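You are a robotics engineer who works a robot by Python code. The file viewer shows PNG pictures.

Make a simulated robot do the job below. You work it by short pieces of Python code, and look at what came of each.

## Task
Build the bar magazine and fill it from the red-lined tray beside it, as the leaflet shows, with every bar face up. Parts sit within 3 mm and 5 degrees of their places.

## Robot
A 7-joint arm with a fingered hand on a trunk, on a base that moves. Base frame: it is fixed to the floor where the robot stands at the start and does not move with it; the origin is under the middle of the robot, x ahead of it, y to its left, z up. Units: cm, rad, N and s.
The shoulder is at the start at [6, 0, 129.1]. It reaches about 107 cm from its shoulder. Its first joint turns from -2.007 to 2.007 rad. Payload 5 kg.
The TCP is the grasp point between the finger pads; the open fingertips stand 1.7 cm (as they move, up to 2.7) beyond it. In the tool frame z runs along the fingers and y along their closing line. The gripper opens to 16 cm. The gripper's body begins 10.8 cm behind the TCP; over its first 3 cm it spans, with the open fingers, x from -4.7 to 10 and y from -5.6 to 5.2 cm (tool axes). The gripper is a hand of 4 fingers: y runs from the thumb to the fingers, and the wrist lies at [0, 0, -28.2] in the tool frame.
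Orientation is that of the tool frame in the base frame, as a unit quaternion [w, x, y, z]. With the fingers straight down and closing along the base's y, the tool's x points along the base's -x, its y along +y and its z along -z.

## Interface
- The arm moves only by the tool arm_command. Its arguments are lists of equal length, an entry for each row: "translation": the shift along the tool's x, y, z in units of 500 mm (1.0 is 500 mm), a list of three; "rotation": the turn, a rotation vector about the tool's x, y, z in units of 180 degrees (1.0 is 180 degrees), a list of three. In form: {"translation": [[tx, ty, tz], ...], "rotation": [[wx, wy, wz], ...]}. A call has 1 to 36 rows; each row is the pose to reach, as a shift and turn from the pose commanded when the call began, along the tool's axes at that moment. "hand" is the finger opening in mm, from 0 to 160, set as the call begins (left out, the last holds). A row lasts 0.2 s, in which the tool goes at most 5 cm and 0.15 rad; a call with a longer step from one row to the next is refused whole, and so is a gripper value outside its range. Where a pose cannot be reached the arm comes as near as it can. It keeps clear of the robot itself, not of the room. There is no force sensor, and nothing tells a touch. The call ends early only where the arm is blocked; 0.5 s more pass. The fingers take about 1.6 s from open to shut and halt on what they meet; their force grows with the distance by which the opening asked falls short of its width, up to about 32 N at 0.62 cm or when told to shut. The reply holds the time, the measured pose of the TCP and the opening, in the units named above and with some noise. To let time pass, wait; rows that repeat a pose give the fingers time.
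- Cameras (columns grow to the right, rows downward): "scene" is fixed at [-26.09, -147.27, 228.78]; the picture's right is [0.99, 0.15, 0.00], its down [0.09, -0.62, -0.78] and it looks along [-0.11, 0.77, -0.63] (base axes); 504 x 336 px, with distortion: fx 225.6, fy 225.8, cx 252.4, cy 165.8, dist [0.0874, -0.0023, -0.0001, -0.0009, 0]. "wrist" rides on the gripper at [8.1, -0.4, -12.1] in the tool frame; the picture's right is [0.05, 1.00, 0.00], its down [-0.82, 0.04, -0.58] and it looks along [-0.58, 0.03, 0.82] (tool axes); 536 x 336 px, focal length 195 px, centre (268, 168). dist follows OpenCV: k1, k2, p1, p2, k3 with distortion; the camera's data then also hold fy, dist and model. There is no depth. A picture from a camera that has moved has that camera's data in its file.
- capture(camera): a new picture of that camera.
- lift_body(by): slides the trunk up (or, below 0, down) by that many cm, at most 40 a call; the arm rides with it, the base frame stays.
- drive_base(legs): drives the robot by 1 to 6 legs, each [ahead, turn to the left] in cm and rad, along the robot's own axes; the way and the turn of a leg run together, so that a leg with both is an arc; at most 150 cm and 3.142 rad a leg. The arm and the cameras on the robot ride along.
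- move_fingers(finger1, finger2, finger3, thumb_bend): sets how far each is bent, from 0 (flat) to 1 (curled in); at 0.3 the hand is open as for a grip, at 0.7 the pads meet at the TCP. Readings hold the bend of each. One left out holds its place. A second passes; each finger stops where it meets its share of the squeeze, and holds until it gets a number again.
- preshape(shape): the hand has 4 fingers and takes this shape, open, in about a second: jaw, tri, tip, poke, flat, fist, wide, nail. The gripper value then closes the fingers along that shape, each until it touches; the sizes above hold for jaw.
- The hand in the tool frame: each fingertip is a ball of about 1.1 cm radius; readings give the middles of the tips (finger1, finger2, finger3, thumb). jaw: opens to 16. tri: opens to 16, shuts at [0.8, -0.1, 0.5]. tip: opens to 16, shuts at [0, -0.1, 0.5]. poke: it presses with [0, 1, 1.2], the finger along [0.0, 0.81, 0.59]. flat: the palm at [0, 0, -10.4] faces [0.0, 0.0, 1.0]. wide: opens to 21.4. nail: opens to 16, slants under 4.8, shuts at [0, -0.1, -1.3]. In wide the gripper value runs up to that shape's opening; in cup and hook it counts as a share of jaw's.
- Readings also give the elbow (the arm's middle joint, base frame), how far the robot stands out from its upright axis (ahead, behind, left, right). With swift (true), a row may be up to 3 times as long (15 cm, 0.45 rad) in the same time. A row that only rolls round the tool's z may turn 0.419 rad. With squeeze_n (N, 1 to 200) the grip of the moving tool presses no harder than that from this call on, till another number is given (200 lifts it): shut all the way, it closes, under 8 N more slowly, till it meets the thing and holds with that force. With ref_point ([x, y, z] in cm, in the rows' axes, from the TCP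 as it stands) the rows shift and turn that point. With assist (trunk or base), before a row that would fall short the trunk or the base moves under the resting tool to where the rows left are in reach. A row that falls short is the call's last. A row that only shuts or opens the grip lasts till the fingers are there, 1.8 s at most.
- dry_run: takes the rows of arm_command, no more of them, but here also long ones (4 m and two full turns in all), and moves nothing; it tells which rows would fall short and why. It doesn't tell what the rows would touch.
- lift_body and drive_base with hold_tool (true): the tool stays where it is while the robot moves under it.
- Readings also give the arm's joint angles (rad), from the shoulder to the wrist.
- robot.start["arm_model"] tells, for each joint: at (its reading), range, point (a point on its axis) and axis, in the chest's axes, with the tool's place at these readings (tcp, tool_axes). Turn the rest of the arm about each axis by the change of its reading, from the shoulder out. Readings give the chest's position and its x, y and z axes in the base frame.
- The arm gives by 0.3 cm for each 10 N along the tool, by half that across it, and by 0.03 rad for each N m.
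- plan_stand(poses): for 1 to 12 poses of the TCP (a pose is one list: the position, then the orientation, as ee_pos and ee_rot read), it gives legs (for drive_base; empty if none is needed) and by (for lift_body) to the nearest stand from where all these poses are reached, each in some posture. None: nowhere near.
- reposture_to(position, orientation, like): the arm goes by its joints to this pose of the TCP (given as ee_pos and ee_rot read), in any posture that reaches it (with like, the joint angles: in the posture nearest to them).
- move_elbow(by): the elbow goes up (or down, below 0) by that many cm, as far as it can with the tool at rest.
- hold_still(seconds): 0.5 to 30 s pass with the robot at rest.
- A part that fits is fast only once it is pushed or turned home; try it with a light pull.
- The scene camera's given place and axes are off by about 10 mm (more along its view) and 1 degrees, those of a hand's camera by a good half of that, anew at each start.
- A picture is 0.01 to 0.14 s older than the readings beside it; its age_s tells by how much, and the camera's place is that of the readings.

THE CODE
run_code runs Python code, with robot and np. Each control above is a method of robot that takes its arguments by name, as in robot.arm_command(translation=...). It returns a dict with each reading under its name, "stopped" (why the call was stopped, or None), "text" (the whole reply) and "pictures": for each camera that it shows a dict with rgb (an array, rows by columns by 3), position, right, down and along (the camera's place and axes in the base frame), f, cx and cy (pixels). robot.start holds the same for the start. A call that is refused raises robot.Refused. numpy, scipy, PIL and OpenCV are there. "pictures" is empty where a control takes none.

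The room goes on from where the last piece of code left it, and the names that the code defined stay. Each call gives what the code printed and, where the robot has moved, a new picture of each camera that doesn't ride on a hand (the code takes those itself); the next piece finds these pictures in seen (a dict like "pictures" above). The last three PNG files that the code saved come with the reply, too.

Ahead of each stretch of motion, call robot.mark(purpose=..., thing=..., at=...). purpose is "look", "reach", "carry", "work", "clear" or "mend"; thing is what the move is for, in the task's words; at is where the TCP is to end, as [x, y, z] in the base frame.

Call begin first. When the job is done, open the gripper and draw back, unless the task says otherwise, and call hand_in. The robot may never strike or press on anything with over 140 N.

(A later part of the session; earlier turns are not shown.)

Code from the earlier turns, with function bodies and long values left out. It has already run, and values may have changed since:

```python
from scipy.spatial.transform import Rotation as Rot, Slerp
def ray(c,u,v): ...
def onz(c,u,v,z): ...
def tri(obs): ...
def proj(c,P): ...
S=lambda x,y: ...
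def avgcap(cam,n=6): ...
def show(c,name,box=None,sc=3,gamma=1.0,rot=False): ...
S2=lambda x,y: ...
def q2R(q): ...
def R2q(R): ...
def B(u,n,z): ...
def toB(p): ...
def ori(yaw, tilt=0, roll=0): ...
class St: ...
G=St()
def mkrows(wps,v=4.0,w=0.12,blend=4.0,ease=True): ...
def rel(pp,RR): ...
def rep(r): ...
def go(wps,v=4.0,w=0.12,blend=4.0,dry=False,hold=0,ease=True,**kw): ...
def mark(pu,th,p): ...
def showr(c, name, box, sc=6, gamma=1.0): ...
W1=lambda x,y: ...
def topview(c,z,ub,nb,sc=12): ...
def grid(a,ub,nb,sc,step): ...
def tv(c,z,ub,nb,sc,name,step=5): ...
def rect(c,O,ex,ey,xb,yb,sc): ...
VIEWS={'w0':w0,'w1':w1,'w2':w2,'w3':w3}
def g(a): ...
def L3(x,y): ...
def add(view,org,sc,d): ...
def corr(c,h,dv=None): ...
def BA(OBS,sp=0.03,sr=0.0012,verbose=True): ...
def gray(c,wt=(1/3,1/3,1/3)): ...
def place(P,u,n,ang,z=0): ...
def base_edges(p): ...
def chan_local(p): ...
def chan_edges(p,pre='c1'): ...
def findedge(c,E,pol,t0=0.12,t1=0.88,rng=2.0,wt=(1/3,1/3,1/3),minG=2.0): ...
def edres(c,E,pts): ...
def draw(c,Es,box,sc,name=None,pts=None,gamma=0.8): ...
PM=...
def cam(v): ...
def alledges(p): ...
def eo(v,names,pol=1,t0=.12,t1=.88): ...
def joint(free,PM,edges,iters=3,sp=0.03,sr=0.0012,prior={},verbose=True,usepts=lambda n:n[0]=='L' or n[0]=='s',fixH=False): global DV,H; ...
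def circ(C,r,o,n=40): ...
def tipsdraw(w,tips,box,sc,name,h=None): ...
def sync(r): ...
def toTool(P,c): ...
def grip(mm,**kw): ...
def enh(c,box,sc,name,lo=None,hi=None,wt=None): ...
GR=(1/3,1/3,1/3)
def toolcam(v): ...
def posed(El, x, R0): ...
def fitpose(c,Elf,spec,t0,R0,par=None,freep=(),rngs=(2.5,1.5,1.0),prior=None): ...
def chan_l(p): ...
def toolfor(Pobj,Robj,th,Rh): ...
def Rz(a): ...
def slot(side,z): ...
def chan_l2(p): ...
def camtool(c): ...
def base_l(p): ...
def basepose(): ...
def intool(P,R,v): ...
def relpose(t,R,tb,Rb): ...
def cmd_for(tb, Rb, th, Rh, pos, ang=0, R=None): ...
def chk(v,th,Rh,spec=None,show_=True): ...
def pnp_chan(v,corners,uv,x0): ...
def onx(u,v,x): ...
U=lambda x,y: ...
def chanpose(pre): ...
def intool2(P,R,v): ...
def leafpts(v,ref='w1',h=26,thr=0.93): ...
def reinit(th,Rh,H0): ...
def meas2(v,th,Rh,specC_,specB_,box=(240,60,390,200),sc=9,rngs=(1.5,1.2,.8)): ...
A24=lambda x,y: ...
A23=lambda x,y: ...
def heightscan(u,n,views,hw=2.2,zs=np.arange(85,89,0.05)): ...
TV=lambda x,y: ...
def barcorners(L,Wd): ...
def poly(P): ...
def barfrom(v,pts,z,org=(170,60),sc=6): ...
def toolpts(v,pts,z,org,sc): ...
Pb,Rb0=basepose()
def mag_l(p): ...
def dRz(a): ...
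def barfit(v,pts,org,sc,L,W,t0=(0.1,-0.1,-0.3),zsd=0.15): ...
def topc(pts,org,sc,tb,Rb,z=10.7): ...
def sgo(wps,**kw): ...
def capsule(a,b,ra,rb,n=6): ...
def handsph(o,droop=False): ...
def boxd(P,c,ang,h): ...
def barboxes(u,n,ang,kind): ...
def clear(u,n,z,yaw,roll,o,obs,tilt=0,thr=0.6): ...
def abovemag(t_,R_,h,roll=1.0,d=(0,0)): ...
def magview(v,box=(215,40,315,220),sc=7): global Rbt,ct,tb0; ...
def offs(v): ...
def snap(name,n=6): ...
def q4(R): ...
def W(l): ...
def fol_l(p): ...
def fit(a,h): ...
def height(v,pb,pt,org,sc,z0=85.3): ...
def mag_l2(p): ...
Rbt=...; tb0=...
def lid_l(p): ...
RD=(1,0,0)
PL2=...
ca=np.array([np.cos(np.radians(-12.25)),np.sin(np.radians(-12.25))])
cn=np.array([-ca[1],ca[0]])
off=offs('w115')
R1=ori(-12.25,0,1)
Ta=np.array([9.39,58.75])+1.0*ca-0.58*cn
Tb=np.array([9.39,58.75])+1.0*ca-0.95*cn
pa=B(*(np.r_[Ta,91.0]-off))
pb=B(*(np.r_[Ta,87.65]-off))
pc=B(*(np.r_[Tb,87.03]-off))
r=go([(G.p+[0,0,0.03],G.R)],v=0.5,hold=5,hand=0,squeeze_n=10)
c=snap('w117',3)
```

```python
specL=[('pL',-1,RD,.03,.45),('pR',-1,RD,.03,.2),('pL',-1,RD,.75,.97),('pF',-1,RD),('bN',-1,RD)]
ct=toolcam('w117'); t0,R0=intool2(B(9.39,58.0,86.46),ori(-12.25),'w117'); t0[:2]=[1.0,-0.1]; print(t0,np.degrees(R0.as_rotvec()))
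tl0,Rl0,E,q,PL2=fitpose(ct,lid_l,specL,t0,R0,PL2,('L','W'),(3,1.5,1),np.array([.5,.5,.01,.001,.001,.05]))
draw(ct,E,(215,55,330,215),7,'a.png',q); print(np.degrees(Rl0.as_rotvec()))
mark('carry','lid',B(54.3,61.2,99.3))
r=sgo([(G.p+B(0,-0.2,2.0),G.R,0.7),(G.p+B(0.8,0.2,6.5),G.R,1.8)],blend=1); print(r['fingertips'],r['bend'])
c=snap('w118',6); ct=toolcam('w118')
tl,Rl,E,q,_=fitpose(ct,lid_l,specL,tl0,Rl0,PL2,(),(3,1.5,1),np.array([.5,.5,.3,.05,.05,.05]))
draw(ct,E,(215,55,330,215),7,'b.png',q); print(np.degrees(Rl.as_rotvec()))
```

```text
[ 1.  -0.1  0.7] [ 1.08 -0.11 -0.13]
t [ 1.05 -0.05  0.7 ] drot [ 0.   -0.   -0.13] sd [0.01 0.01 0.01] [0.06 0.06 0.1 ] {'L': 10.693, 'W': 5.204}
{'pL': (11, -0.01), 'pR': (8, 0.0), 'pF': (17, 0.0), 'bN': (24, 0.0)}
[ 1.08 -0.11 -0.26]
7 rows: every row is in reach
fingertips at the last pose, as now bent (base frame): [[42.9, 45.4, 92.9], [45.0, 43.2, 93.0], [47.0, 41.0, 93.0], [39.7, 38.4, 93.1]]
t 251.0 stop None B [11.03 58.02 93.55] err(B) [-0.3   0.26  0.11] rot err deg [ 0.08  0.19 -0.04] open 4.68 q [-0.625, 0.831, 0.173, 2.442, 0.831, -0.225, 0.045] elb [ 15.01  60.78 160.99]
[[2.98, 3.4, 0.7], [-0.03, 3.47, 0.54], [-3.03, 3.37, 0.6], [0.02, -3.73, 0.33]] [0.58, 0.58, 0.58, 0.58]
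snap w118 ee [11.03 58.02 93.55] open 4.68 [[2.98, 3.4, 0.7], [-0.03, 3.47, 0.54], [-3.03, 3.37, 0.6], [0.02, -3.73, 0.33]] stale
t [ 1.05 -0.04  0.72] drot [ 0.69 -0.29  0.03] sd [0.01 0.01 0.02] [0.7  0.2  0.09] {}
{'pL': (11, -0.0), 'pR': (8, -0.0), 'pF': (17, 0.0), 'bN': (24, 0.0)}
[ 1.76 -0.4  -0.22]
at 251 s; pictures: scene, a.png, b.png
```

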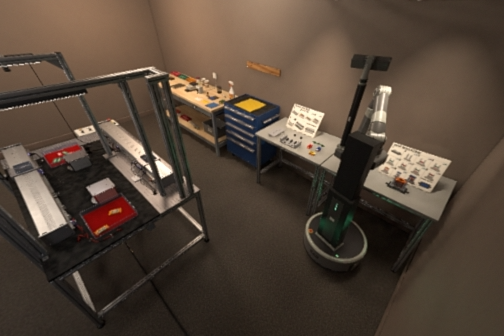

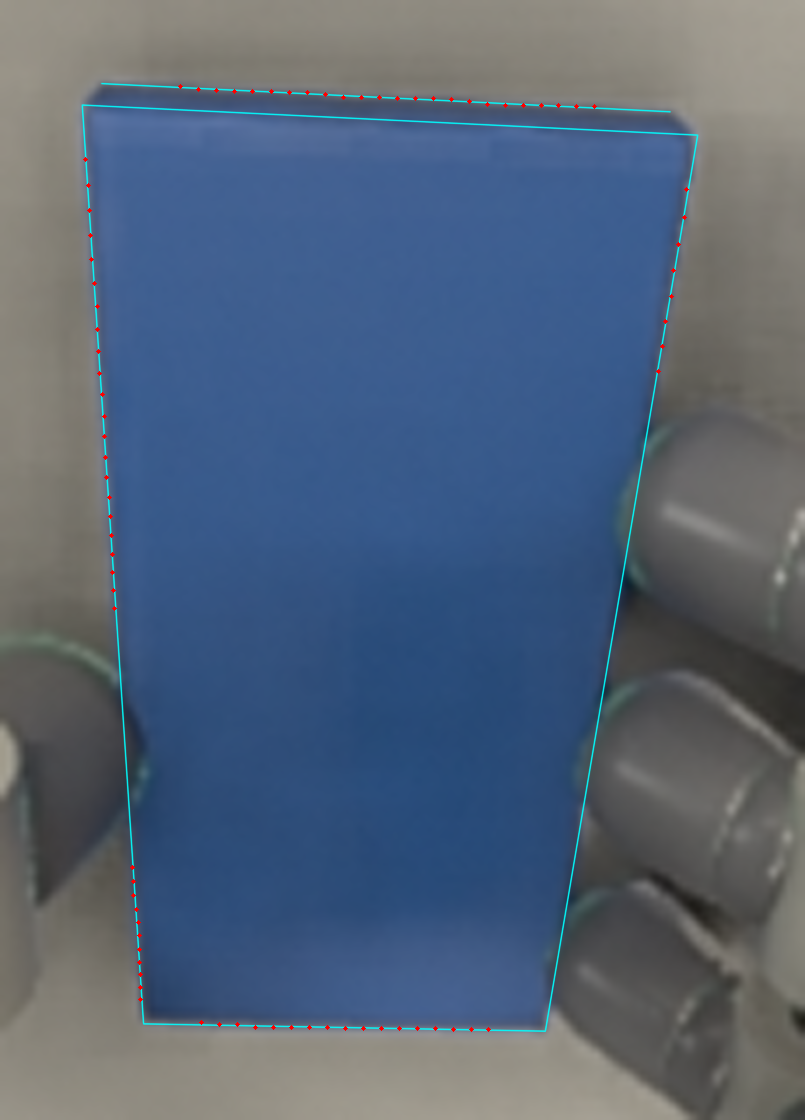

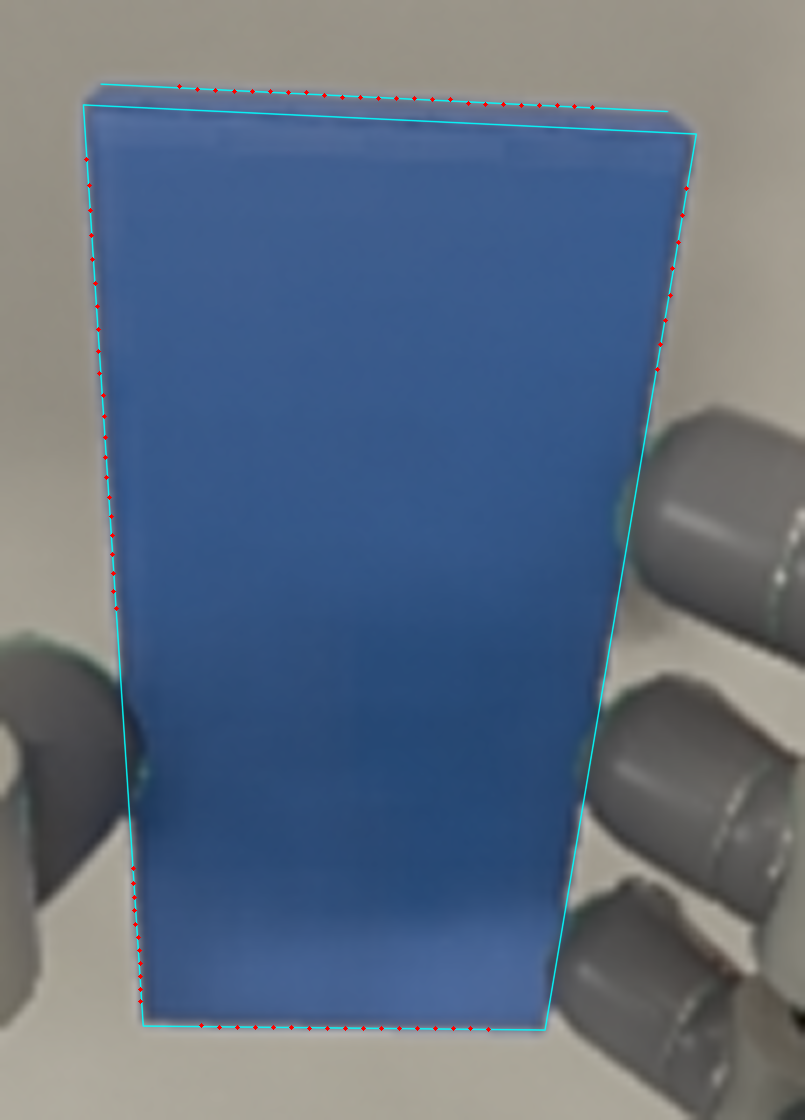

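```python
tl,Rl,E,q,_=fitpose(ct,lid_l,specL,tl0,Rl0,PL2,(),(1.5,1),np.array([.5,.5,.1,.008,.004,.05])); print(np.degrees(Rl.as_rotvec()))
ZT=10.82; TL=1.15
p1,R1=toolfor(B(PM['bu']+0.5,PM['bn']-0.15,PM['zp']+ZT+2.5+TL),ori(PM['ba']),tl,Rl); p1=p1+B(0.2,-0.1,0); print(toB(p1))
wps=[(B(15,60.5,98.5),ori(-11,0,1),3),(B(30,66.3,104),ori(-6,0,1),4),(p1+B(-4.5,0.8,1.8),R1,3.5),(p1,R1,1.8)]
r=sgo(wps,blend=4); print(r['fingertips'],r['bend'])
c=snap('w119',8); magview('w119',(205,5,335,215),5)
tl1,Rl1,E,q,_=fitpose(ct,lid_l,specL,tl,Rl,PL2,(),(1.5,1),np.array([.5,.5,.1,.008,.004,.05])); print(np.degrees(Rl1.as_rotvec()),Rbt.inv().apply(tl-tb0))
enh(c,(215,10,325,95),10,'b.png',20,200)
```

```text
t [ 1.05 -0.05  0.71] drot [ 0.25 -0.19  0.01] sd [0.01 0.01 0.02] [0.44 0.17 0.09] {}
{'pL': (11, -0.02), 'pR': (8, 0.04), 'pF': (17, -0.03), 'bN': (24, -0.01)}
[ 1.33 -0.31 -0.25]
[ 55.04  60.89 102.82]
17 rows: every row is in reach
fingertips at the last pose, as now bent (base frame): [[79.6, 22.9, 102.2], [82.0, 21.1, 102.3], [84.5, 19.3, 102.3], [77.8, 15.4, 102.4]]
t 254.7 stop None B [ 55.2   61.18 102.83] err(B) [0.17 0.29 0.01] rot err deg [ 0.05 -0.09 -0.4 ] open 4.66 q [0.506, 0.581, -0.065, 2.297, 0.147, 0.295, -1.025] elb [ 44.5   51.47 167.82]
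[[2.98, 3.4, 0.7], [-0.03, 3.47, 0.54], [-3.03, 3.37, 0.6], [0.02, -3.73, 0.33]] [0.58, 0.58, 0.58, 0.58]
snap w119 ee [ 55.2   61.18 102.83] open 4.66 [[2.98, 3.4, 0.7], [-0.03, 3.47, 0.54], [-3.03, 3.37, 0.6], [0.02, -3.73, 0.33]] stale
t [ 1.06 -0.03  0.72] drot [-0.1   0.09 -0.05] sd [0.01 0.01 0.02] [0.4  0.16 0.09] {}
{'pL': (11, 0.03), 'pR': (8, -0.02), 'pF': (17, 0.02), 'bN': (23, -0.0)}
[ 1.23 -0.21 -0.29] [ 0.84  0.09 14.55]
at 255 s; pictures: scene, a.png, b.png
```

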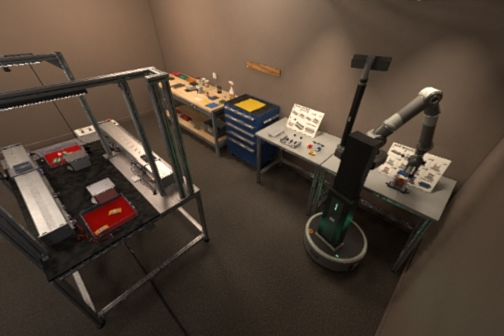

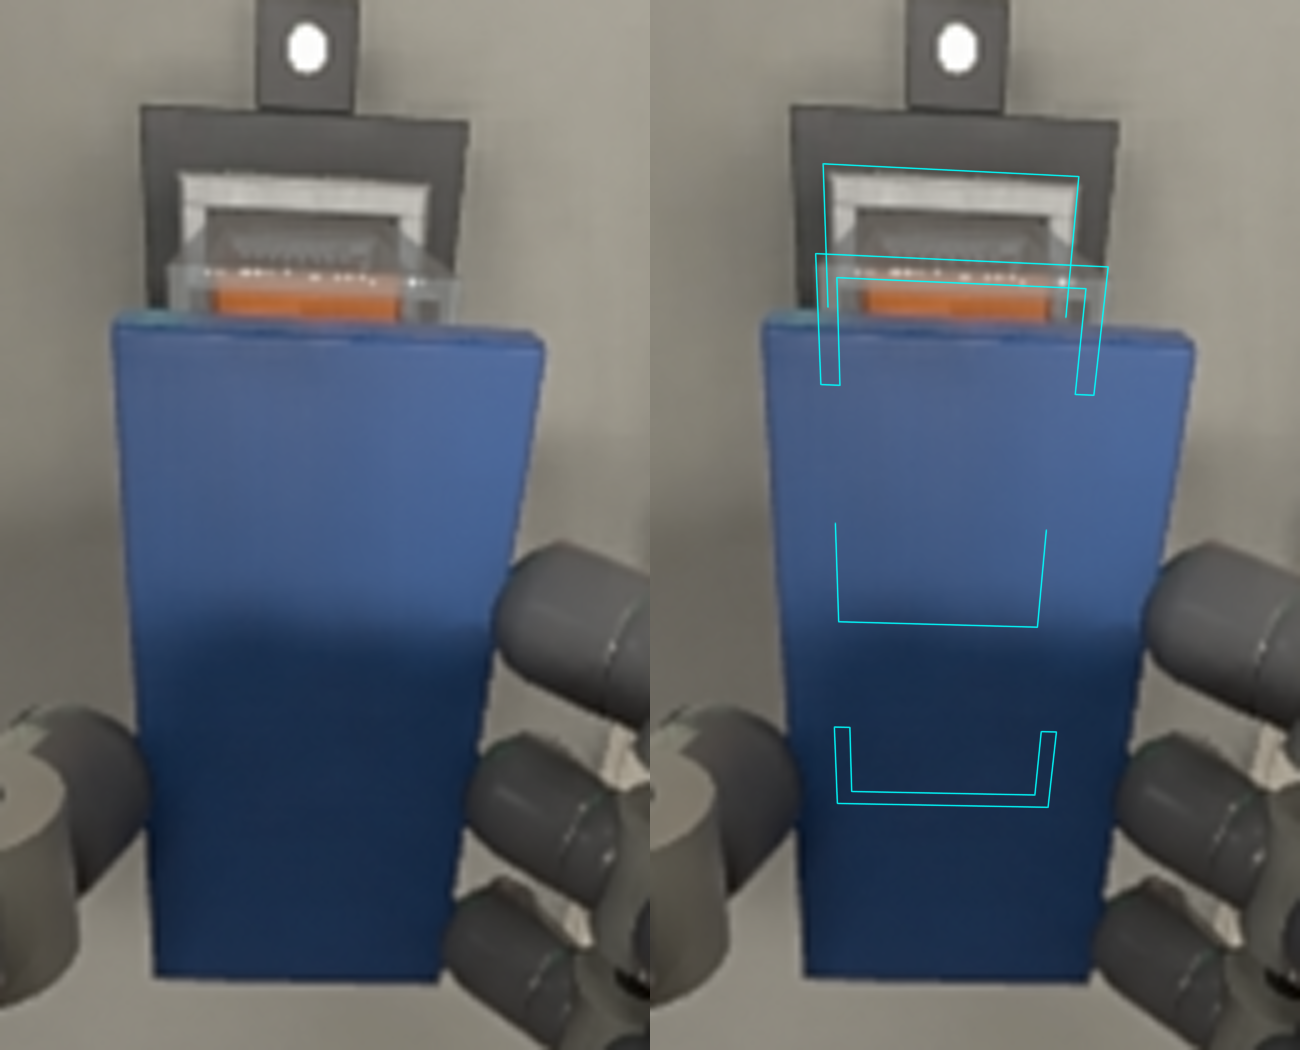

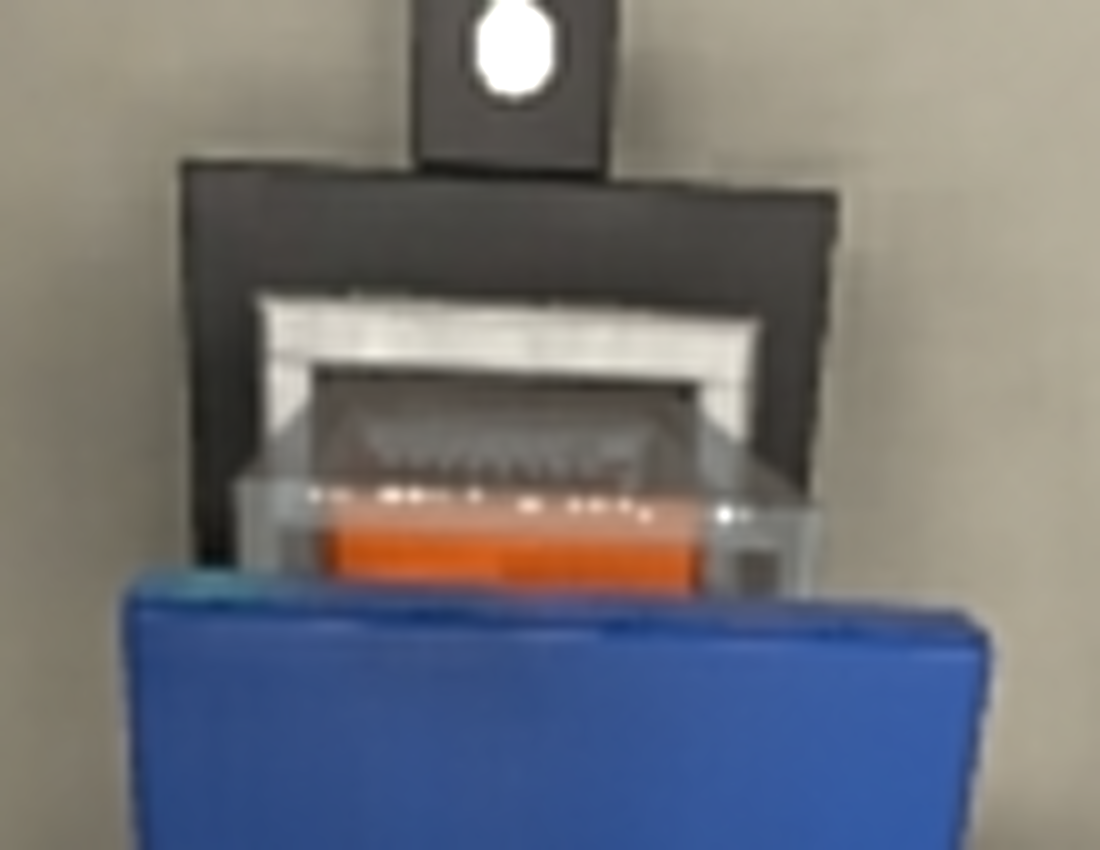

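```python
PMG=dict(PM,duL=-0.03,dnL=-0.06,duR=0.14,dnR=-0.035,ztop=ZT)
specR=[('roL',1,GR),('roLF',1,GR,.05,.35),('roLB',1,GR,.65,.95)]
print(mag_l2(PMG)['roLF'][:2],mag_l2(PMG)['roLB'][:2])
specR=[('roL',1,GR),('roLF',1,GR,.62,.95),('roLB',1,GR,.62,.95)]
specC=[('tWoL',1,GR,.02,.12),('tWiL',1,GR,.15,.8),('toLF',1,GR,.05,.35)]
def magfit(v,spec,free=(),pr=(.2,.2,.05,.002,.002,.003),box=(225,25,310,85),sc=12,name='a.png'):
    global ct,tb0,Rbt
    ct=toolcam(v); tb0,Rbt=intool2(Pb,Rb0,v)
    # height from the mean of the two readings
    dz=(toB(VIEWS[v]['tp'])[2]-toB(camtool(VIEWS[v])[0])[2])*0.5; t0=tb0+[0,0,dz]
    tb,Rb,E,q,par=fitpose(ct,mag_l2,spec,t0,Rbt,PMG,free,(3,1.5,1.0),np.array(pr))
    draw(ct,{k:e for k,e in E.items() if k[0] in 'tv' or k.startswith('ro')},box,sc,name,q); return tb,Rb,par
tb,Rb,par=magfit('w119',specR+[('tWoL',1,GR,.02,.12),('toLF',1,GR,.05,.35)],('duL','dnL'))
def lidrep(tb,Rb,tl,Rl,Li=5.02,Wi=2.28):
    C=np.array([[Li,-Wi,TL],[Li,Wi,TL],[-Li,Wi,TL],[-Li,-Wi,TL]]); P=Rb.inv().apply(Rl.apply(C)+tl-tb)
    print('inner corners nearF nearB farB farF',P.round(2).tolist(),'centre',P.mean(0).round(2)); return P
lidrep(tb,Rb,tl1,Rl1)
print(topc([(236,477),(820,511),(281,529),(779,553)],(215,10),10,tb,Rb,ZT).round(2).tolist())
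```

```text
[[-2.71 -2.98  0.  ]
 [-5.7  -2.98  0.  ]] [[-2.71  2.98  0.  ]
 [-5.7   2.98  0.  ]]
t [ 1.64 -0.42 15.8 ] drot [ 0.   -0.02 -0.01] sd [0.02 0.04 0.36] [0.11 0.12 0.16] {'duL': 0.007, 'dnL': -0.12}
{'roL': (15, 0.01), 'roLF': (3, 0.51), 'roLB': (3, 0.51), 'tWoL': (2, -0.0), 'toLF': (3, -0.0)}
inner corners nearF nearB farB farF [[-4.37, -2.25, 13.93], [-4.35, 2.31, 13.95], [5.69, 2.26, 13.94], [5.67, -2.3, 13.92]] centre [ 0.66  0.01 13.94]
[[-4.91, -2.29, 10.82], [-4.86, 2.18, 10.82], [-4.57, -1.96, 10.82], [-4.56, 1.9, 10.82]]
at 255 s; pictures: a.png
```

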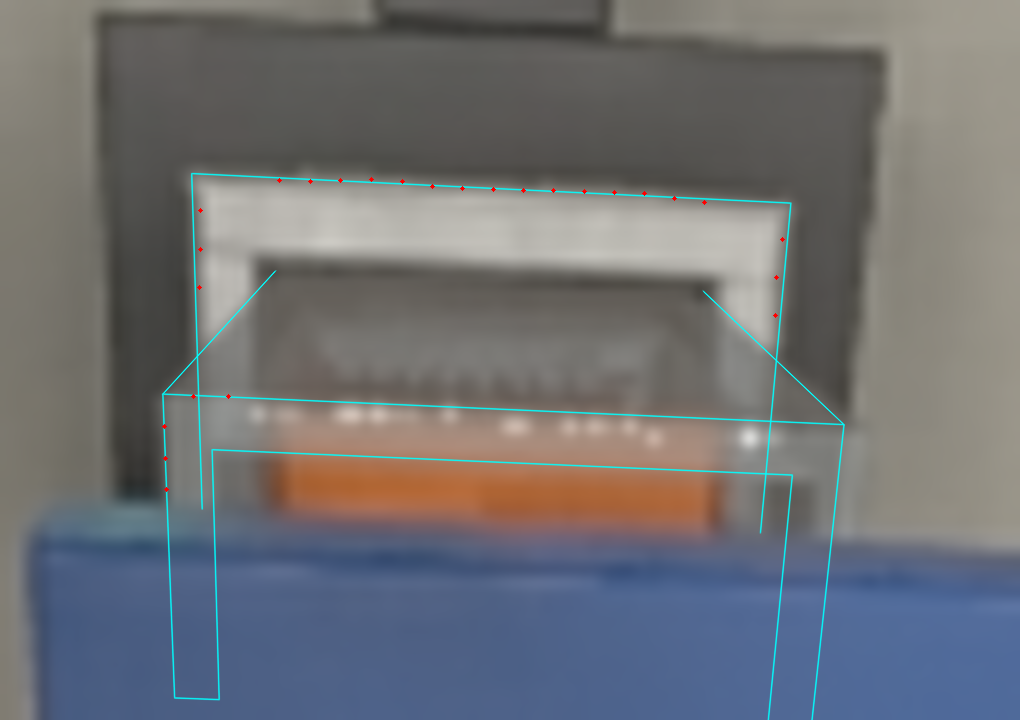

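```python
PR=(.3,.3,.002,.0005,.0005,.002)
tb,Rb,par=magfit('w119',specR,(),PR); print(tb0)
lidrep(tb,Rb,tl1,Rl1)
print(topc([(236,477),(820,511),(281,529),(779,553)],(215,10),10,tb,Rb,ZT).round(2).tolist())
# the same fit in the earlier views that show both tops
for v,pts,org,sc in(('w114',[(64,399),(630,416),(121,1171),(467,1163)],(215,55),6),('w106',[(85,316),(524,243),(297,1081),(603,1037)],(205,30),7),('w111',[(135,286),(596,305),(168,1065),(488,1062)],(215,50),7)):
    tb_,Rb_,_=magfit(v,specR,(),PR,name=None); print(v,topc(pts,org,sc,tb_,Rb_,ZT).round(2).tolist())
```

```text
t [ 1.66 -0.31 15.22] drot [ 0. -0. -0.] sd [0.01 0.02 0.  ] [0.03 0.03 0.11] {}
{'roL': (15, 0.0), 'roLF': (1, 0.01)}
[ 1.81 -0.51 15.26]
inner corners nearF nearB farB farF [[-4.36, -2.34, 13.35], [-4.34, 2.22, 13.37], [5.7, 2.17, 13.36], [5.68, -2.39, 13.34]] centre [ 0.67 -0.09 13.36]
[[-4.96, -2.32, 10.82], [-4.91, 2.0, 10.82], [-4.63, -2.01, 10.82], [-4.62, 1.72, 10.82]]
t [-0.05 -0.37  7.24] drot [ 0.    0.   -0.01] sd [0.01 0.02 0.  ] [0.03 0.03 0.11] {}
{'roL': (20, 0.0), 'roLF': (4, -0.0)}
w114 [[-4.94, -2.37, 10.82], [-4.94, 1.95, 10.82], [4.98, -2.33, 10.82], [4.98, 1.98, 10.82]]
t [ 1.3 -1.  13.5] drot [-0. -0.  0.] sd [0.01 0.03 0.  ] [0.03 0.03 0.11] {}
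{'roL': (16, 0.01), 'roLF': (3, 0.28), 'roLB': (2, 1.13)}
w106 [[-4.95, -2.27, 10.82], [-4.93, 2.03, 10.82], [4.94, -2.23, 10.82], [4.95, 2.05, 10.82]]
t [ 0.02 -0.69 12.18] drot [ 0.   -0.    0.01] sd [0.01 0.03 0.  ] [0.03 0.03 0.11] {}
{'roL': (16, -0.0), 'roLF': (3, 0.35), 'roLB': (2, 0.74)}
w111 [[-4.93, -2.3, 10.82], [-4.94, 2.06, 10.82], [5.11, -2.27, 10.82], [5.07, 2.08, 10.82]]
at 255 s; pictures: a.png
```

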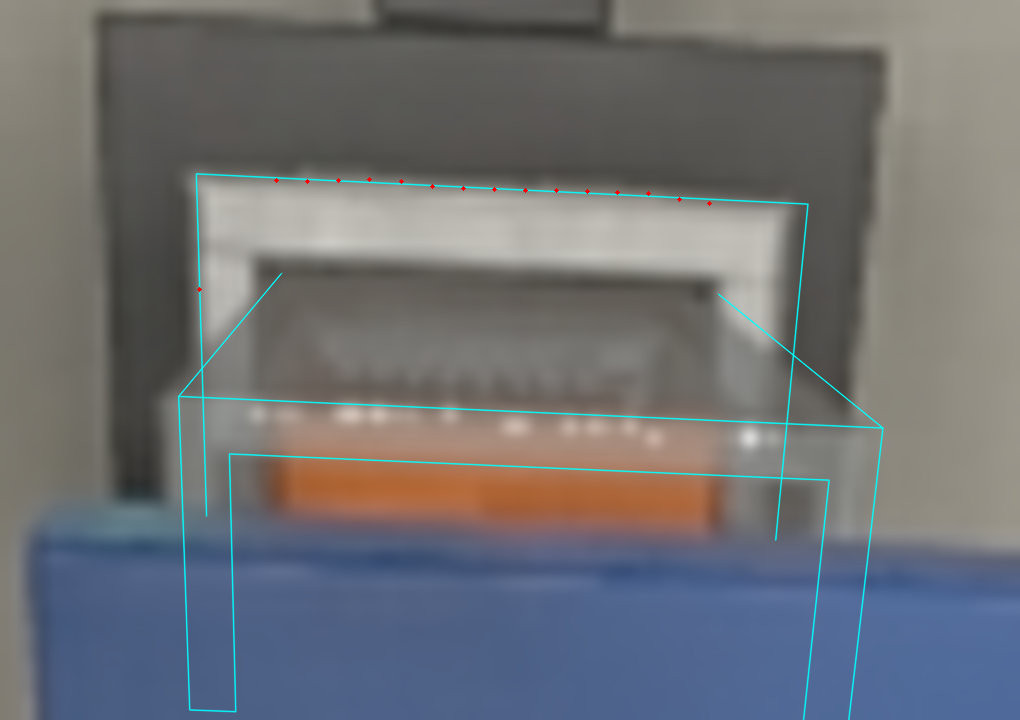

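```python
_m2=mag_l2
def mag_l2(p):
    E=_m2(p); w=p.get('rw',2.87)
    E['roL']=np.array([(-5.7,-w,0),(-5.7,w,0),(0,0,0)])
    E['roLF']=np.array([(-2.71,-w,0),(-5.7,-w,0),(-4,0,0)]); E['roLB']=np.array([(-2.71,w,0),(-5.7,w,0),(-4,0,0)])
    return E
PMG['rw']=2.87
for v,pts,org,sc in(('w114',[(64,399),(630,416),(121,1171),(467,1163)],(215,55),6),('w113',[(77,399),(629,417),(127,1161),(469,1154)],(215,55),6),('w106',[(85,316),(524,243),(297,1081),(603,1037)],(205,30),7),('w111',[(135,286),(596,305),(168,1065),(488,1062)],(215,50),7),('w119',[(236,477),(820,511)],(215,10),10)):
    tb,Rb,_=magfit(v,specR,('rw',),PR); P=topc(pts,org,sc,tb,Rb,ZT); print('   ',v,P.round(2).tolist(),'centres',P[:2].mean(0).round(2),P[2:].mean(0).round(2) if len(P)>2 else '')
lidrep(tb,Rb,tl1,Rl1)
```

```text
t [-0.05 -0.47  7.24] drot [ 0.   -0.   -0.01] sd [0.01 0.01 0.  ] [0.03 0.03 0.11] {'rw': 2.882}
{'roL': (19, 0.0), 'roLF': (4, -0.0), 'roLB': (3, -0.02)}
    w114 [[-4.94, -2.28, 10.82], [-4.95, 2.05, 10.82], [4.98, -2.23, 10.82], [4.98, 2.08, 10.82]] centres [-4.94 -0.11 10.82] [ 4.98 -0.08 10.82]
t [-0.15 -0.4   7.46] drot [ 0.    0.   -0.01] sd [0.01 0.02 0.  ] [0.03 0.03 0.11] {'rw': 2.889}
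{'roL': (19, 0.0), 'roLF': (4, -0.01), 'roLB': (4, 0.05)}
    w113 [[-4.94, -2.25, 10.82], [-4.94, 2.08, 10.82], [5.03, -2.23, 10.82], [5.03, 2.11, 10.82]] centres [-4.94 -0.09 10.82] [ 5.03 -0.06 10.82]
t [ 1.29 -1.06 13.5 ] drot [-0. -0. -0.] sd [0.01 0.02 0.  ] [0.03 0.03 0.11] {'rw': 2.894}
{'roL': (15, -0.01), 'roLF': (3, -0.0), 'roLB': (3, 0.13)}
    w106 [[-4.95, -2.22, 10.82], [-4.94, 2.09, 10.82], [4.94, -2.18, 10.82], [4.95, 2.11, 10.82]] centres [-4.94 -0.06 10.82] [ 4.95 -0.04 10.82]
t [ 0.01 -0.72 12.18] drot [-0.   -0.    0.01] sd [0.01 0.02 0.  ] [0.03 0.03 0.11] {'rw': 2.912}
{'roL': (16, -0.0), 'roLF': (3, -0.03), 'roLB': (3, 0.05)}
    w111 [[-4.93, -2.27, 10.82], [-4.94, 2.09, 10.82], [5.11, -2.25, 10.82], [5.06, 2.1, 10.82]] centres [-4.94 -0.09 10.82] [ 5.09 -0.07 10.82]
t [ 1.66 -0.42 15.22] drot [ 0. -0. -0.] sd [0.01 0.02 0.  ] [0.03 0.03 0.11] {'rw': 2.86}
{'roL': (14, 0.01), 'roLF': (3, -0.0), 'roLB': (3, 0.01)}
    w119 [[-4.96, -2.22, 10.82], [-4.91, 2.1, 10.82]] centres [-4.93 -0.06 10.82] 
inner corners nearF nearB farB farF [[-4.36, -2.24, 13.36], [-4.34, 2.32, 13.37], [5.7, 2.28, 13.36], [5.68, -2.28, 13.35]] centre [ 0.67  0.02 13.36]
at 255 s; pictures: a.png
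```

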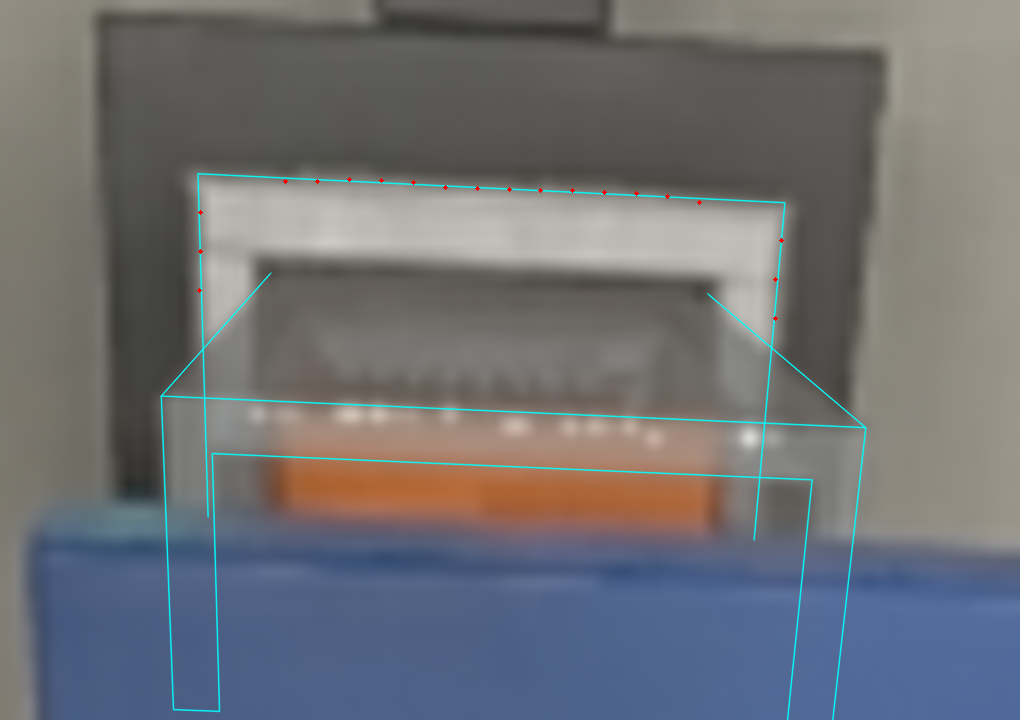

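```python
DM=Rot.from_matrix(np.diag([-1.,1,-1]))
def lidcmd(corner,th_,ph_,yaw=0.13,Li=5.02,Wi=2.28):
    Rm=dRz(yaw)*Rot.from_euler('y',th_,degrees=True)*Rot.from_euler('x',ph_,degrees=True)*DM
    pos=np.array(corner)-Rm.apply([-Li,-Wi,TL])
    return cmd_for(tb,Rb,tl1,Rl1,pos,R=Rm)
pA,RA=lidcmd((5.33,-2.5,ZT+0.6),4.5,5); print(toB(pA-G.p),np.degrees(toB((RA*G.R.inv()).as_rotvec())))
mark('carry','lid',lidcmd((5.0,-2.34,ZT-0.85),0,0)[0])
r=sgo([(pA+[0,0,0.5],RA,0.6),(pA,RA,0.4)],w=0.05,blend=0.2); print(r['fingertips'])
c=snap('w120',8); tb,Rb,par=magfit('w120',specR,(),PR,box=(205,15,325,100),sc=9); print(tb0)
tl1,Rl1,E,q,_=fitpose(ct,lid_l,specL,tl,Rl,PL2,(),(1.5,1),np.array([.5,.5,.1,.008,.004,.05])); print(np.degrees(Rl1.as_rotvec()))
P=lidrep(tb,Rb,tl1,Rl1)
```

```text
[-0.2  -0.41 -1.44] [4.84 4.38 0.2 ]
5 rows: every row is in reach
fingertips at the last pose, as now bent (base frame): [[79.2, 22.7, 101.3], [81.6, 20.9, 101.2], [84.1, 19.2, 100.9], [77.4, 15.2, 100.6]]
t 255.8 stop None B [ 54.74  60.56 101.45] err(B) [-0.1   0.08  0.07] rot err deg [-0.31  0.11  0.11] open 4.66 q [0.77, 0.627, 0.127, 2.304, 0.201, 0.253, -1.173] elb [ 49.42  47.77 166.6 ]
[[2.98, 3.4, 0.7], [-0.03, 3.47, 0.54], [-3.03, 3.37, 0.6], [0.02, -3.73, 0.33]]
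snap w120 ee [ 54.74  60.56 101.45] open 4.66 [[2.98, 3.4, 0.7], [-0.03, 3.47, 0.54], [-3.03, 3.37, 0.6], [0.02, -3.73, 0.33]] stale
t [ 0.19 -1.   13.86] drot [-0.    0.   -0.02] sd [0.01 0.02 0.  ] [0.03 0.03 0.12] {}
{'roL': (14, 0.0), 'roLF': (3, -0.15), 'roLB': (3, -0.29)}
[ 0.15 -1.12 13.89]
t [ 1.06 -0.04  0.71] drot [-0.06  0.17 -0.09] sd [0.01 0.01 0.02] [0.4  0.17 0.09] {}
{'pL': (11, 0.05), 'pR': (8, -0.05), 'pF': (17, 0.04), 'bN': (22, 0.01)}
[ 1.26 -0.14 -0.33]
inner corners nearF nearB farB farF [[-4.85, -2.62, 12.28], [-4.86, 1.93, 12.65], [5.15, 2.01, 11.84], [5.16, -2.54, 11.47]] centre [ 0.15 -0.31 12.06]
at 256 s; pictures: scene, a.png
```

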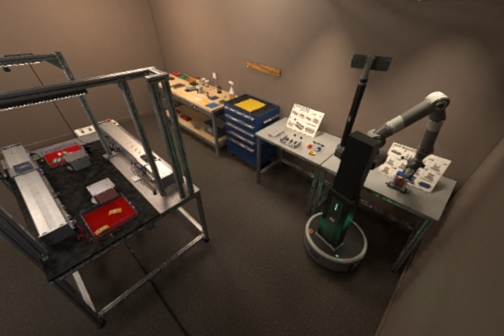

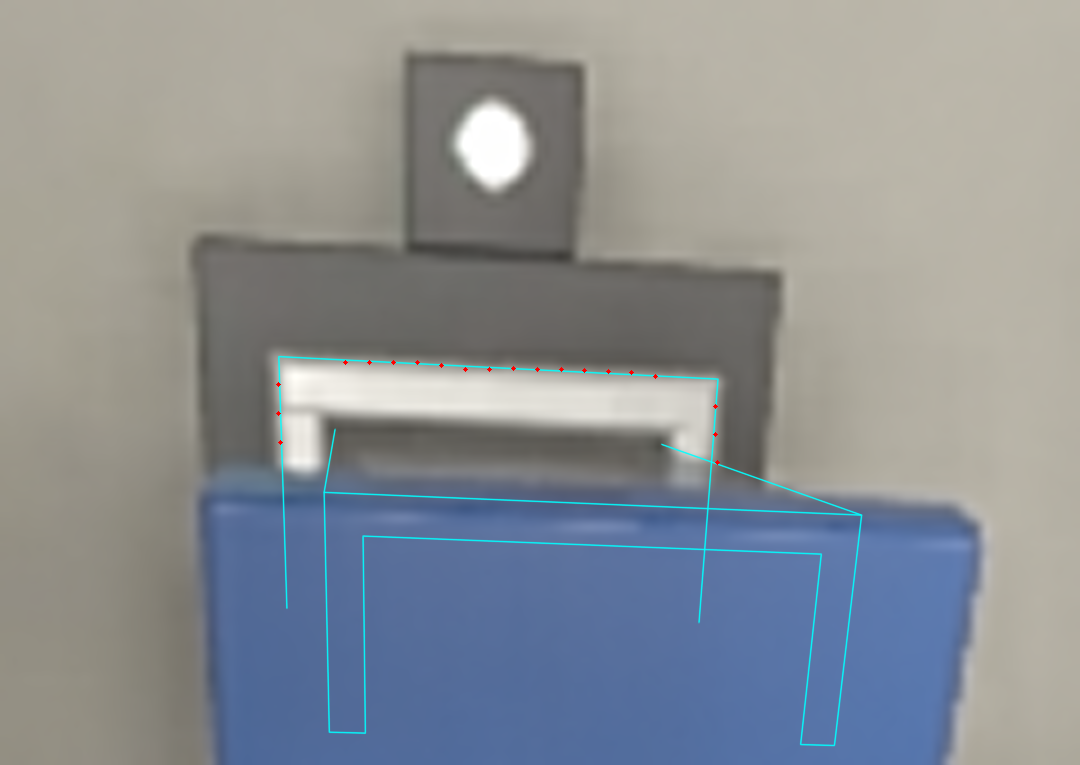

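```python
seq=[((5.35,-2.5,ZT+0.3),4.5,6),((5.35,-2.5,ZT-0.27),4.5,6),((5.05,-2.2,ZT-0.27),4.5,6),((4.97,-2.21,ZT-0.3),4.5,2),((4.95,-2.32,ZT-0.35),4.5,0)]
wps=[lidcmd(*s)+(0.25,) for s in seq]
mark('work','lid',wps[-1][0])
r=sgo(wps,w=0.03,blend=0.05,ease=False); print(r['fingertips'])
c=snap('w121',8); tb,Rb,par=magfit('w121',[('roL',1,GR),('roLF',1,GR,.75,.97),('roLB',1,GR,.75,.97)],(),PR,box=(205,15,325,100),sc=9); print(tb0)
tl1,Rl1,E,q,_=fitpose(ct,lid_l,specL,tl,Rl,PL2,(),(1.5,1),np.array([.5,.5,.1,.03,.02,.05])); print(np.degrees(Rl1.as_rotvec()))
P=lidrep(tb,Rb,tl1,Rl1); draw(ct,E,(205,15,335,215),5,'b.png',q)
```

```text
9 rows: every row is in reach
fingertips at the last pose, as now bent (base frame): [[79.3, 23.1, 99.8], [81.7, 21.3, 99.7], [84.1, 19.6, 99.4], [77.5, 15.6, 99.7]]
t 258.0 stop None B [ 54.57  61.   100.42] err(B) [-0.06  0.12  0.23] rot err deg [-0.2   0.15  0.08] open 4.66 q [0.595, 0.665, 0.0, 2.251, 0.194, 0.321, -1.124] elb [ 47.64  51.51 165.99]
[[2.98, 3.4, 0.7], [-0.03, 3.47, 0.54], [-3.03, 3.37, 0.6], [0.02, -3.73, 0.33]]
snap w121 ee [ 54.57  61.   100.42] open 4.66 [[2.98, 3.4, 0.7], [-0.03, 3.47, 0.54], [-3.03, 3.37, 0.6], [0.02, -3.73, 0.33]] stale
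t [ 0.13 -0.15 12.82] drot [-0.  0. -0.] sd [0.01 0.02 0.  ] [0.03 0.03 0.11] {}
{'roL': (15, 0.0), 'roLF': (2, -0.04), 'roLB': (2, -0.05)}
[ 0.21 -0.12 12.81]
t [ 1.04 -0.04  0.74] drot [-0.51  0.17 -0.05] sd [0.01 0.01 0.02] [0.71 0.2  0.09] {}
{'pL': (11, 0.03), 'pR': (8, -0.0), 'pF': (17, 0.01), 'bN': (17, 0.02)}
[ 0.82 -0.14 -0.3 ]
inner corners nearF nearB farB farF [[-5.01, -2.44, 11.35], [-5.01, 2.12, 11.39], [5.0, 2.12, 10.6], [5.0, -2.44, 10.55]] centre [-0.01 -0.16 10.97]
at 258 s; pictures: scene, a.png, b.png
```

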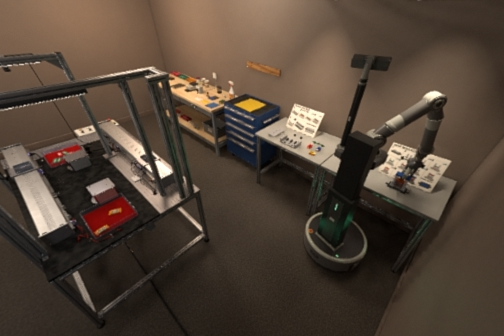

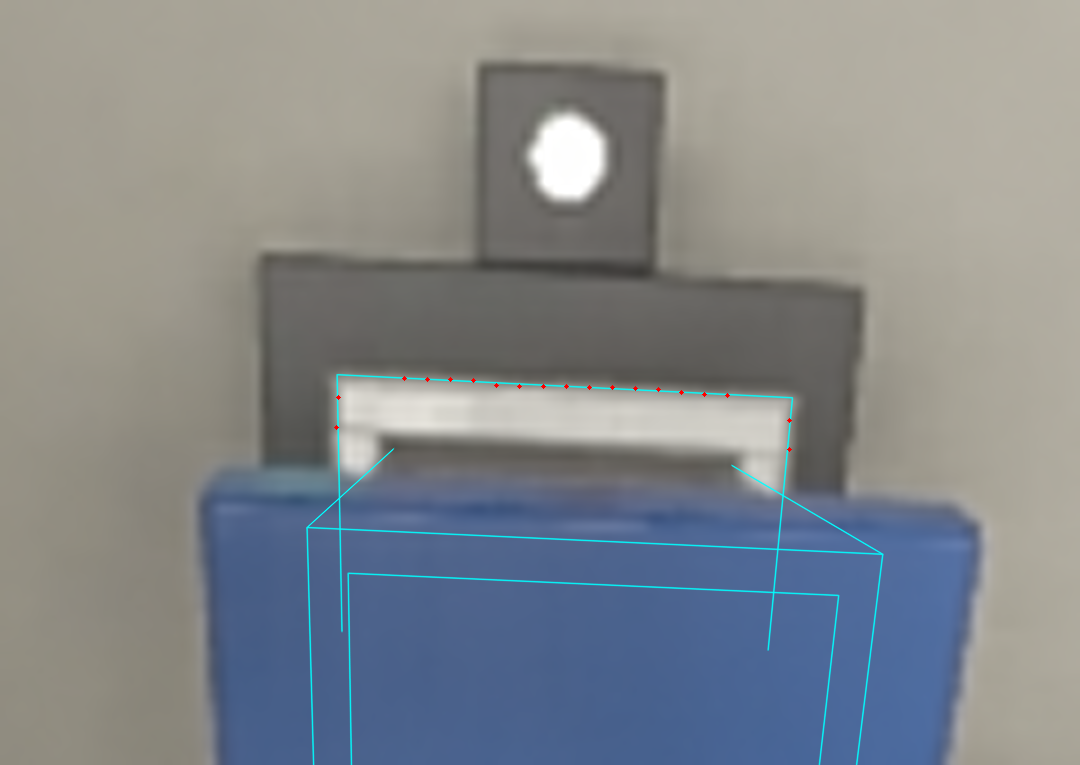

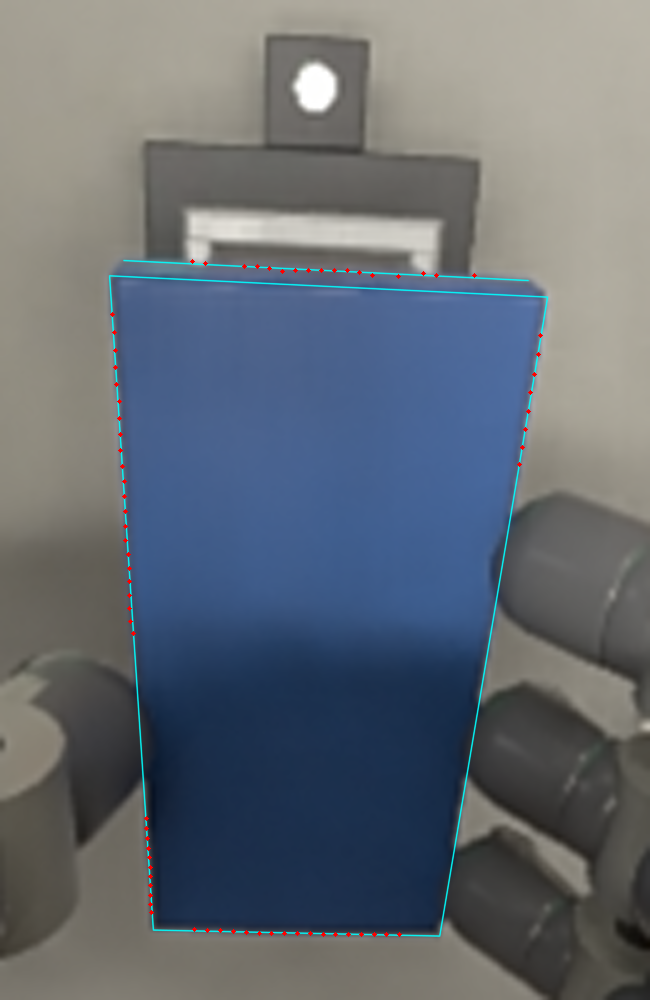

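```python
tl1,Rl1=tl.copy(),Rl
seq=[((4.9,-2.33,ZT-0.38),3.6,0),((4.92,-2.33,ZT-0.42),1.5,0),((4.96,-2.34,ZT-0.45),0,0)]
wps=[lidcmd(*s)+(0.2,) for s in seq]
r=sgo(wps,w=0.018,blend=0.05,ease=False); print(r['fingertips'])
c=snap('w122',8); tb,Rb,par=magfit('w122',[('roL',1,GR),('roLF',1,GR,.75,.97),('roLB',1,GR,.75,.97)],(),PR,box=(205,15,325,100),sc=9); print(tb0)
tl1,Rl1,E,q,_=fitpose(ct,lid_l,specL,tl,Rl,PL2,(),(1.5,1),np.array([.5,.5,.1,.03,.02,.05])); print(np.degrees(Rl1.as_rotvec()))
P=lidrep(tb,Rb,tl1,Rl1); draw(ct,E,(205,15,335,215),5,'b.png',q)
```

```text
5 rows: every row is in reach
fingertips at the last pose, as now bent (base frame): [[79.2, 23.3, 99.1], [81.6, 21.5, 99.1], [84.0, 19.7, 99.1], [77.4, 15.8, 99.2]]
t 259.5 stop None B [54.27 61.05 99.7 ] err(B) [-0.17  0.05  0.05] rot err deg [-0.1   0.12 -0.27] open 4.64 q [0.506, 0.667, -0.047, 2.292, 0.222, 0.204, -1.045] elb [ 46.09  53.28 165.84]
[[2.99, 3.29, 0.57], [-0.03, 3.47, 0.54], [-3.03, 3.37, 0.6], [0.02, -3.73, 0.33]]
snap w122 ee [54.27 61.05 99.7 ] open 4.64 [[2.99, 3.29, 0.57], [-0.03, 3.47, 0.54], [-3.03, 3.37, 0.6], [0.02, -3.73, 0.33]] stale
t [ 0.89 -0.32 12.09] drot [-0.    0.   -0.01] sd [0.01 0.02 0.  ] [0.03 0.03 0.11] {}
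{'roL': (16, 0.0), 'roLF': (2, -0.31), 'roLB': (2, -0.3)}
[ 0.97 -0.26 12.12]
t [ 1.06 -0.07  0.72] drot [-1.22  0.6  -0.3 ] sd [0.01 0.01 0.02] [0.68 0.2  0.09] {}
{'pL': (11, 0.01), 'pR': (8, -0.01), 'pF': (17, 0.01), 'bN': (21, 0.02)}
[ 0.11  0.29 -0.55]
inner corners nearF nearB farB farF [[-5.11, -2.3, 10.23], [-5.15, 2.26, 10.32], [4.89, 2.35, 10.22], [4.93, -2.21, 10.13]] centre [-0.11  0.02 10.22]
at 260 s; pictures: scene, a.png, b.png
```

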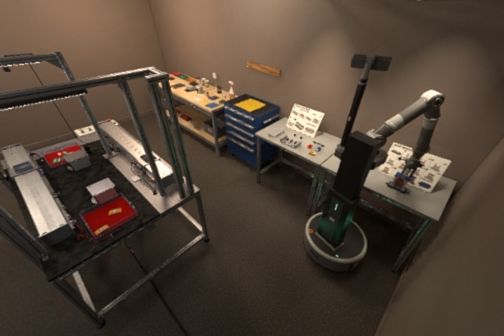

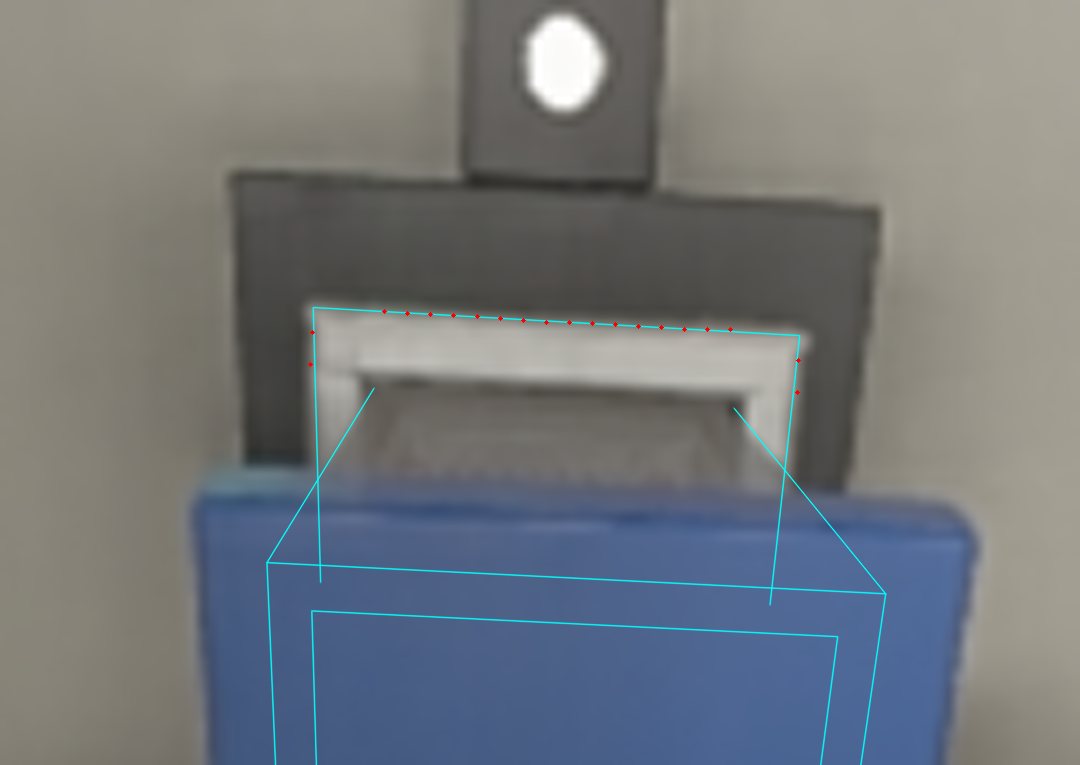

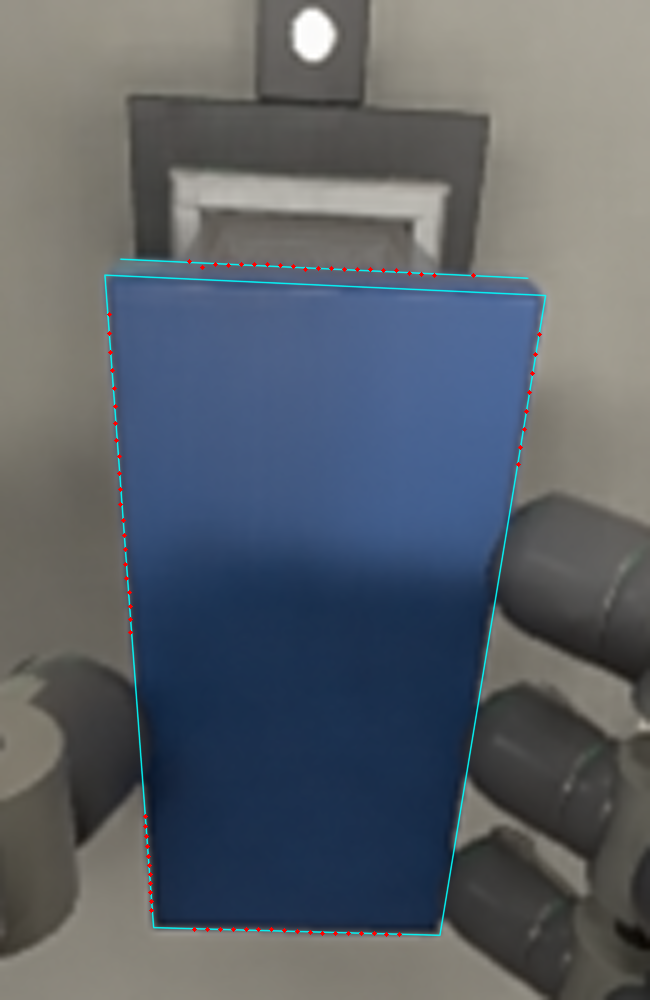

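```python
p1=G.p+B(0.1,-0.07,-0.55); R1=dRz(-0.3)*G.R
r=go([(G.p+B(0.1,-0.07,-0.15),R1,0.2),(p1,R1,0.2)],blend=0.05,ease=False); print(r['fingertips'])
c=snap('w123',8); tb,Rb,par=magfit('w123',[('roL',1,GR),('roLF',1,GR,.75,.97),('roLB',1,GR,.75,.97)],(),PR,box=(205,15,325,100),sc=9); print(tb0)
tl1,Rl1,E,q,_=fitpose(ct,lid_l,specL,tl,Rl,PL2,(),(2.5,1.5,1),np.array([.5,.5,.3,.05,.05,.05])); print(np.degrees(Rl1.as_rotvec()))
P=lidrep(tb,Rb,tl1,Rl1); draw(ct,E,(205,15,335,215),5,'b.png',q)
```

```text
t 260.4 stop None B [54.5  61.   99.48] err(B) [-0.05  0.08  0.38] rot err deg [-0.21  0.08  0.14] open 4.67 q [0.513, 0.677, -0.044, 2.286, 0.222, 0.199, -1.047] elb [ 46.38  53.19 165.63]
[[2.99, 3.29, 0.57], [-0.03, 3.47, 0.54], [-3.03, 3.37, 0.6], [0.02, -3.73, 0.33]]
snap w123 ee [54.5  61.   99.48] open 4.67 [[2.99, 3.29, 0.57], [-0.03, 3.47, 0.54], [-3.03, 3.37, 0.6], [0.02, -3.73, 0.33]] stale
t [ 1.06 -0.22 11.88] drot [-0.    0.    0.01] sd [0.01 0.02 0.  ] [0.03 0.03 0.11] {}
{'roL': (16, 0.0), 'roLF': (2, -0.06), 'roLB': (2, -0.16)}
[ 1.19 -0.24 11.91]
t [ 1.06 -0.05  0.6 ] drot [-1.    0.37 -0.19] sd [0.01 0.01 0.02] [0.69 0.2  0.09] {}
{'pL': (11, 0.01), 'pR': (8, -0.0), 'pF': (17, -0.0), 'bN': (21, -0.02)}
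[ 0.33  0.06 -0.44]
inner corners nearF nearB farB farF [[-4.98, -2.37, 10.11], [-5.01, 2.19, 10.18], [5.03, 2.24, 10.14], [5.06, -2.32, 10.07]] centre [ 0.03 -0.06 10.13]
at 260 s; pictures: scene, a.png, b.png
```

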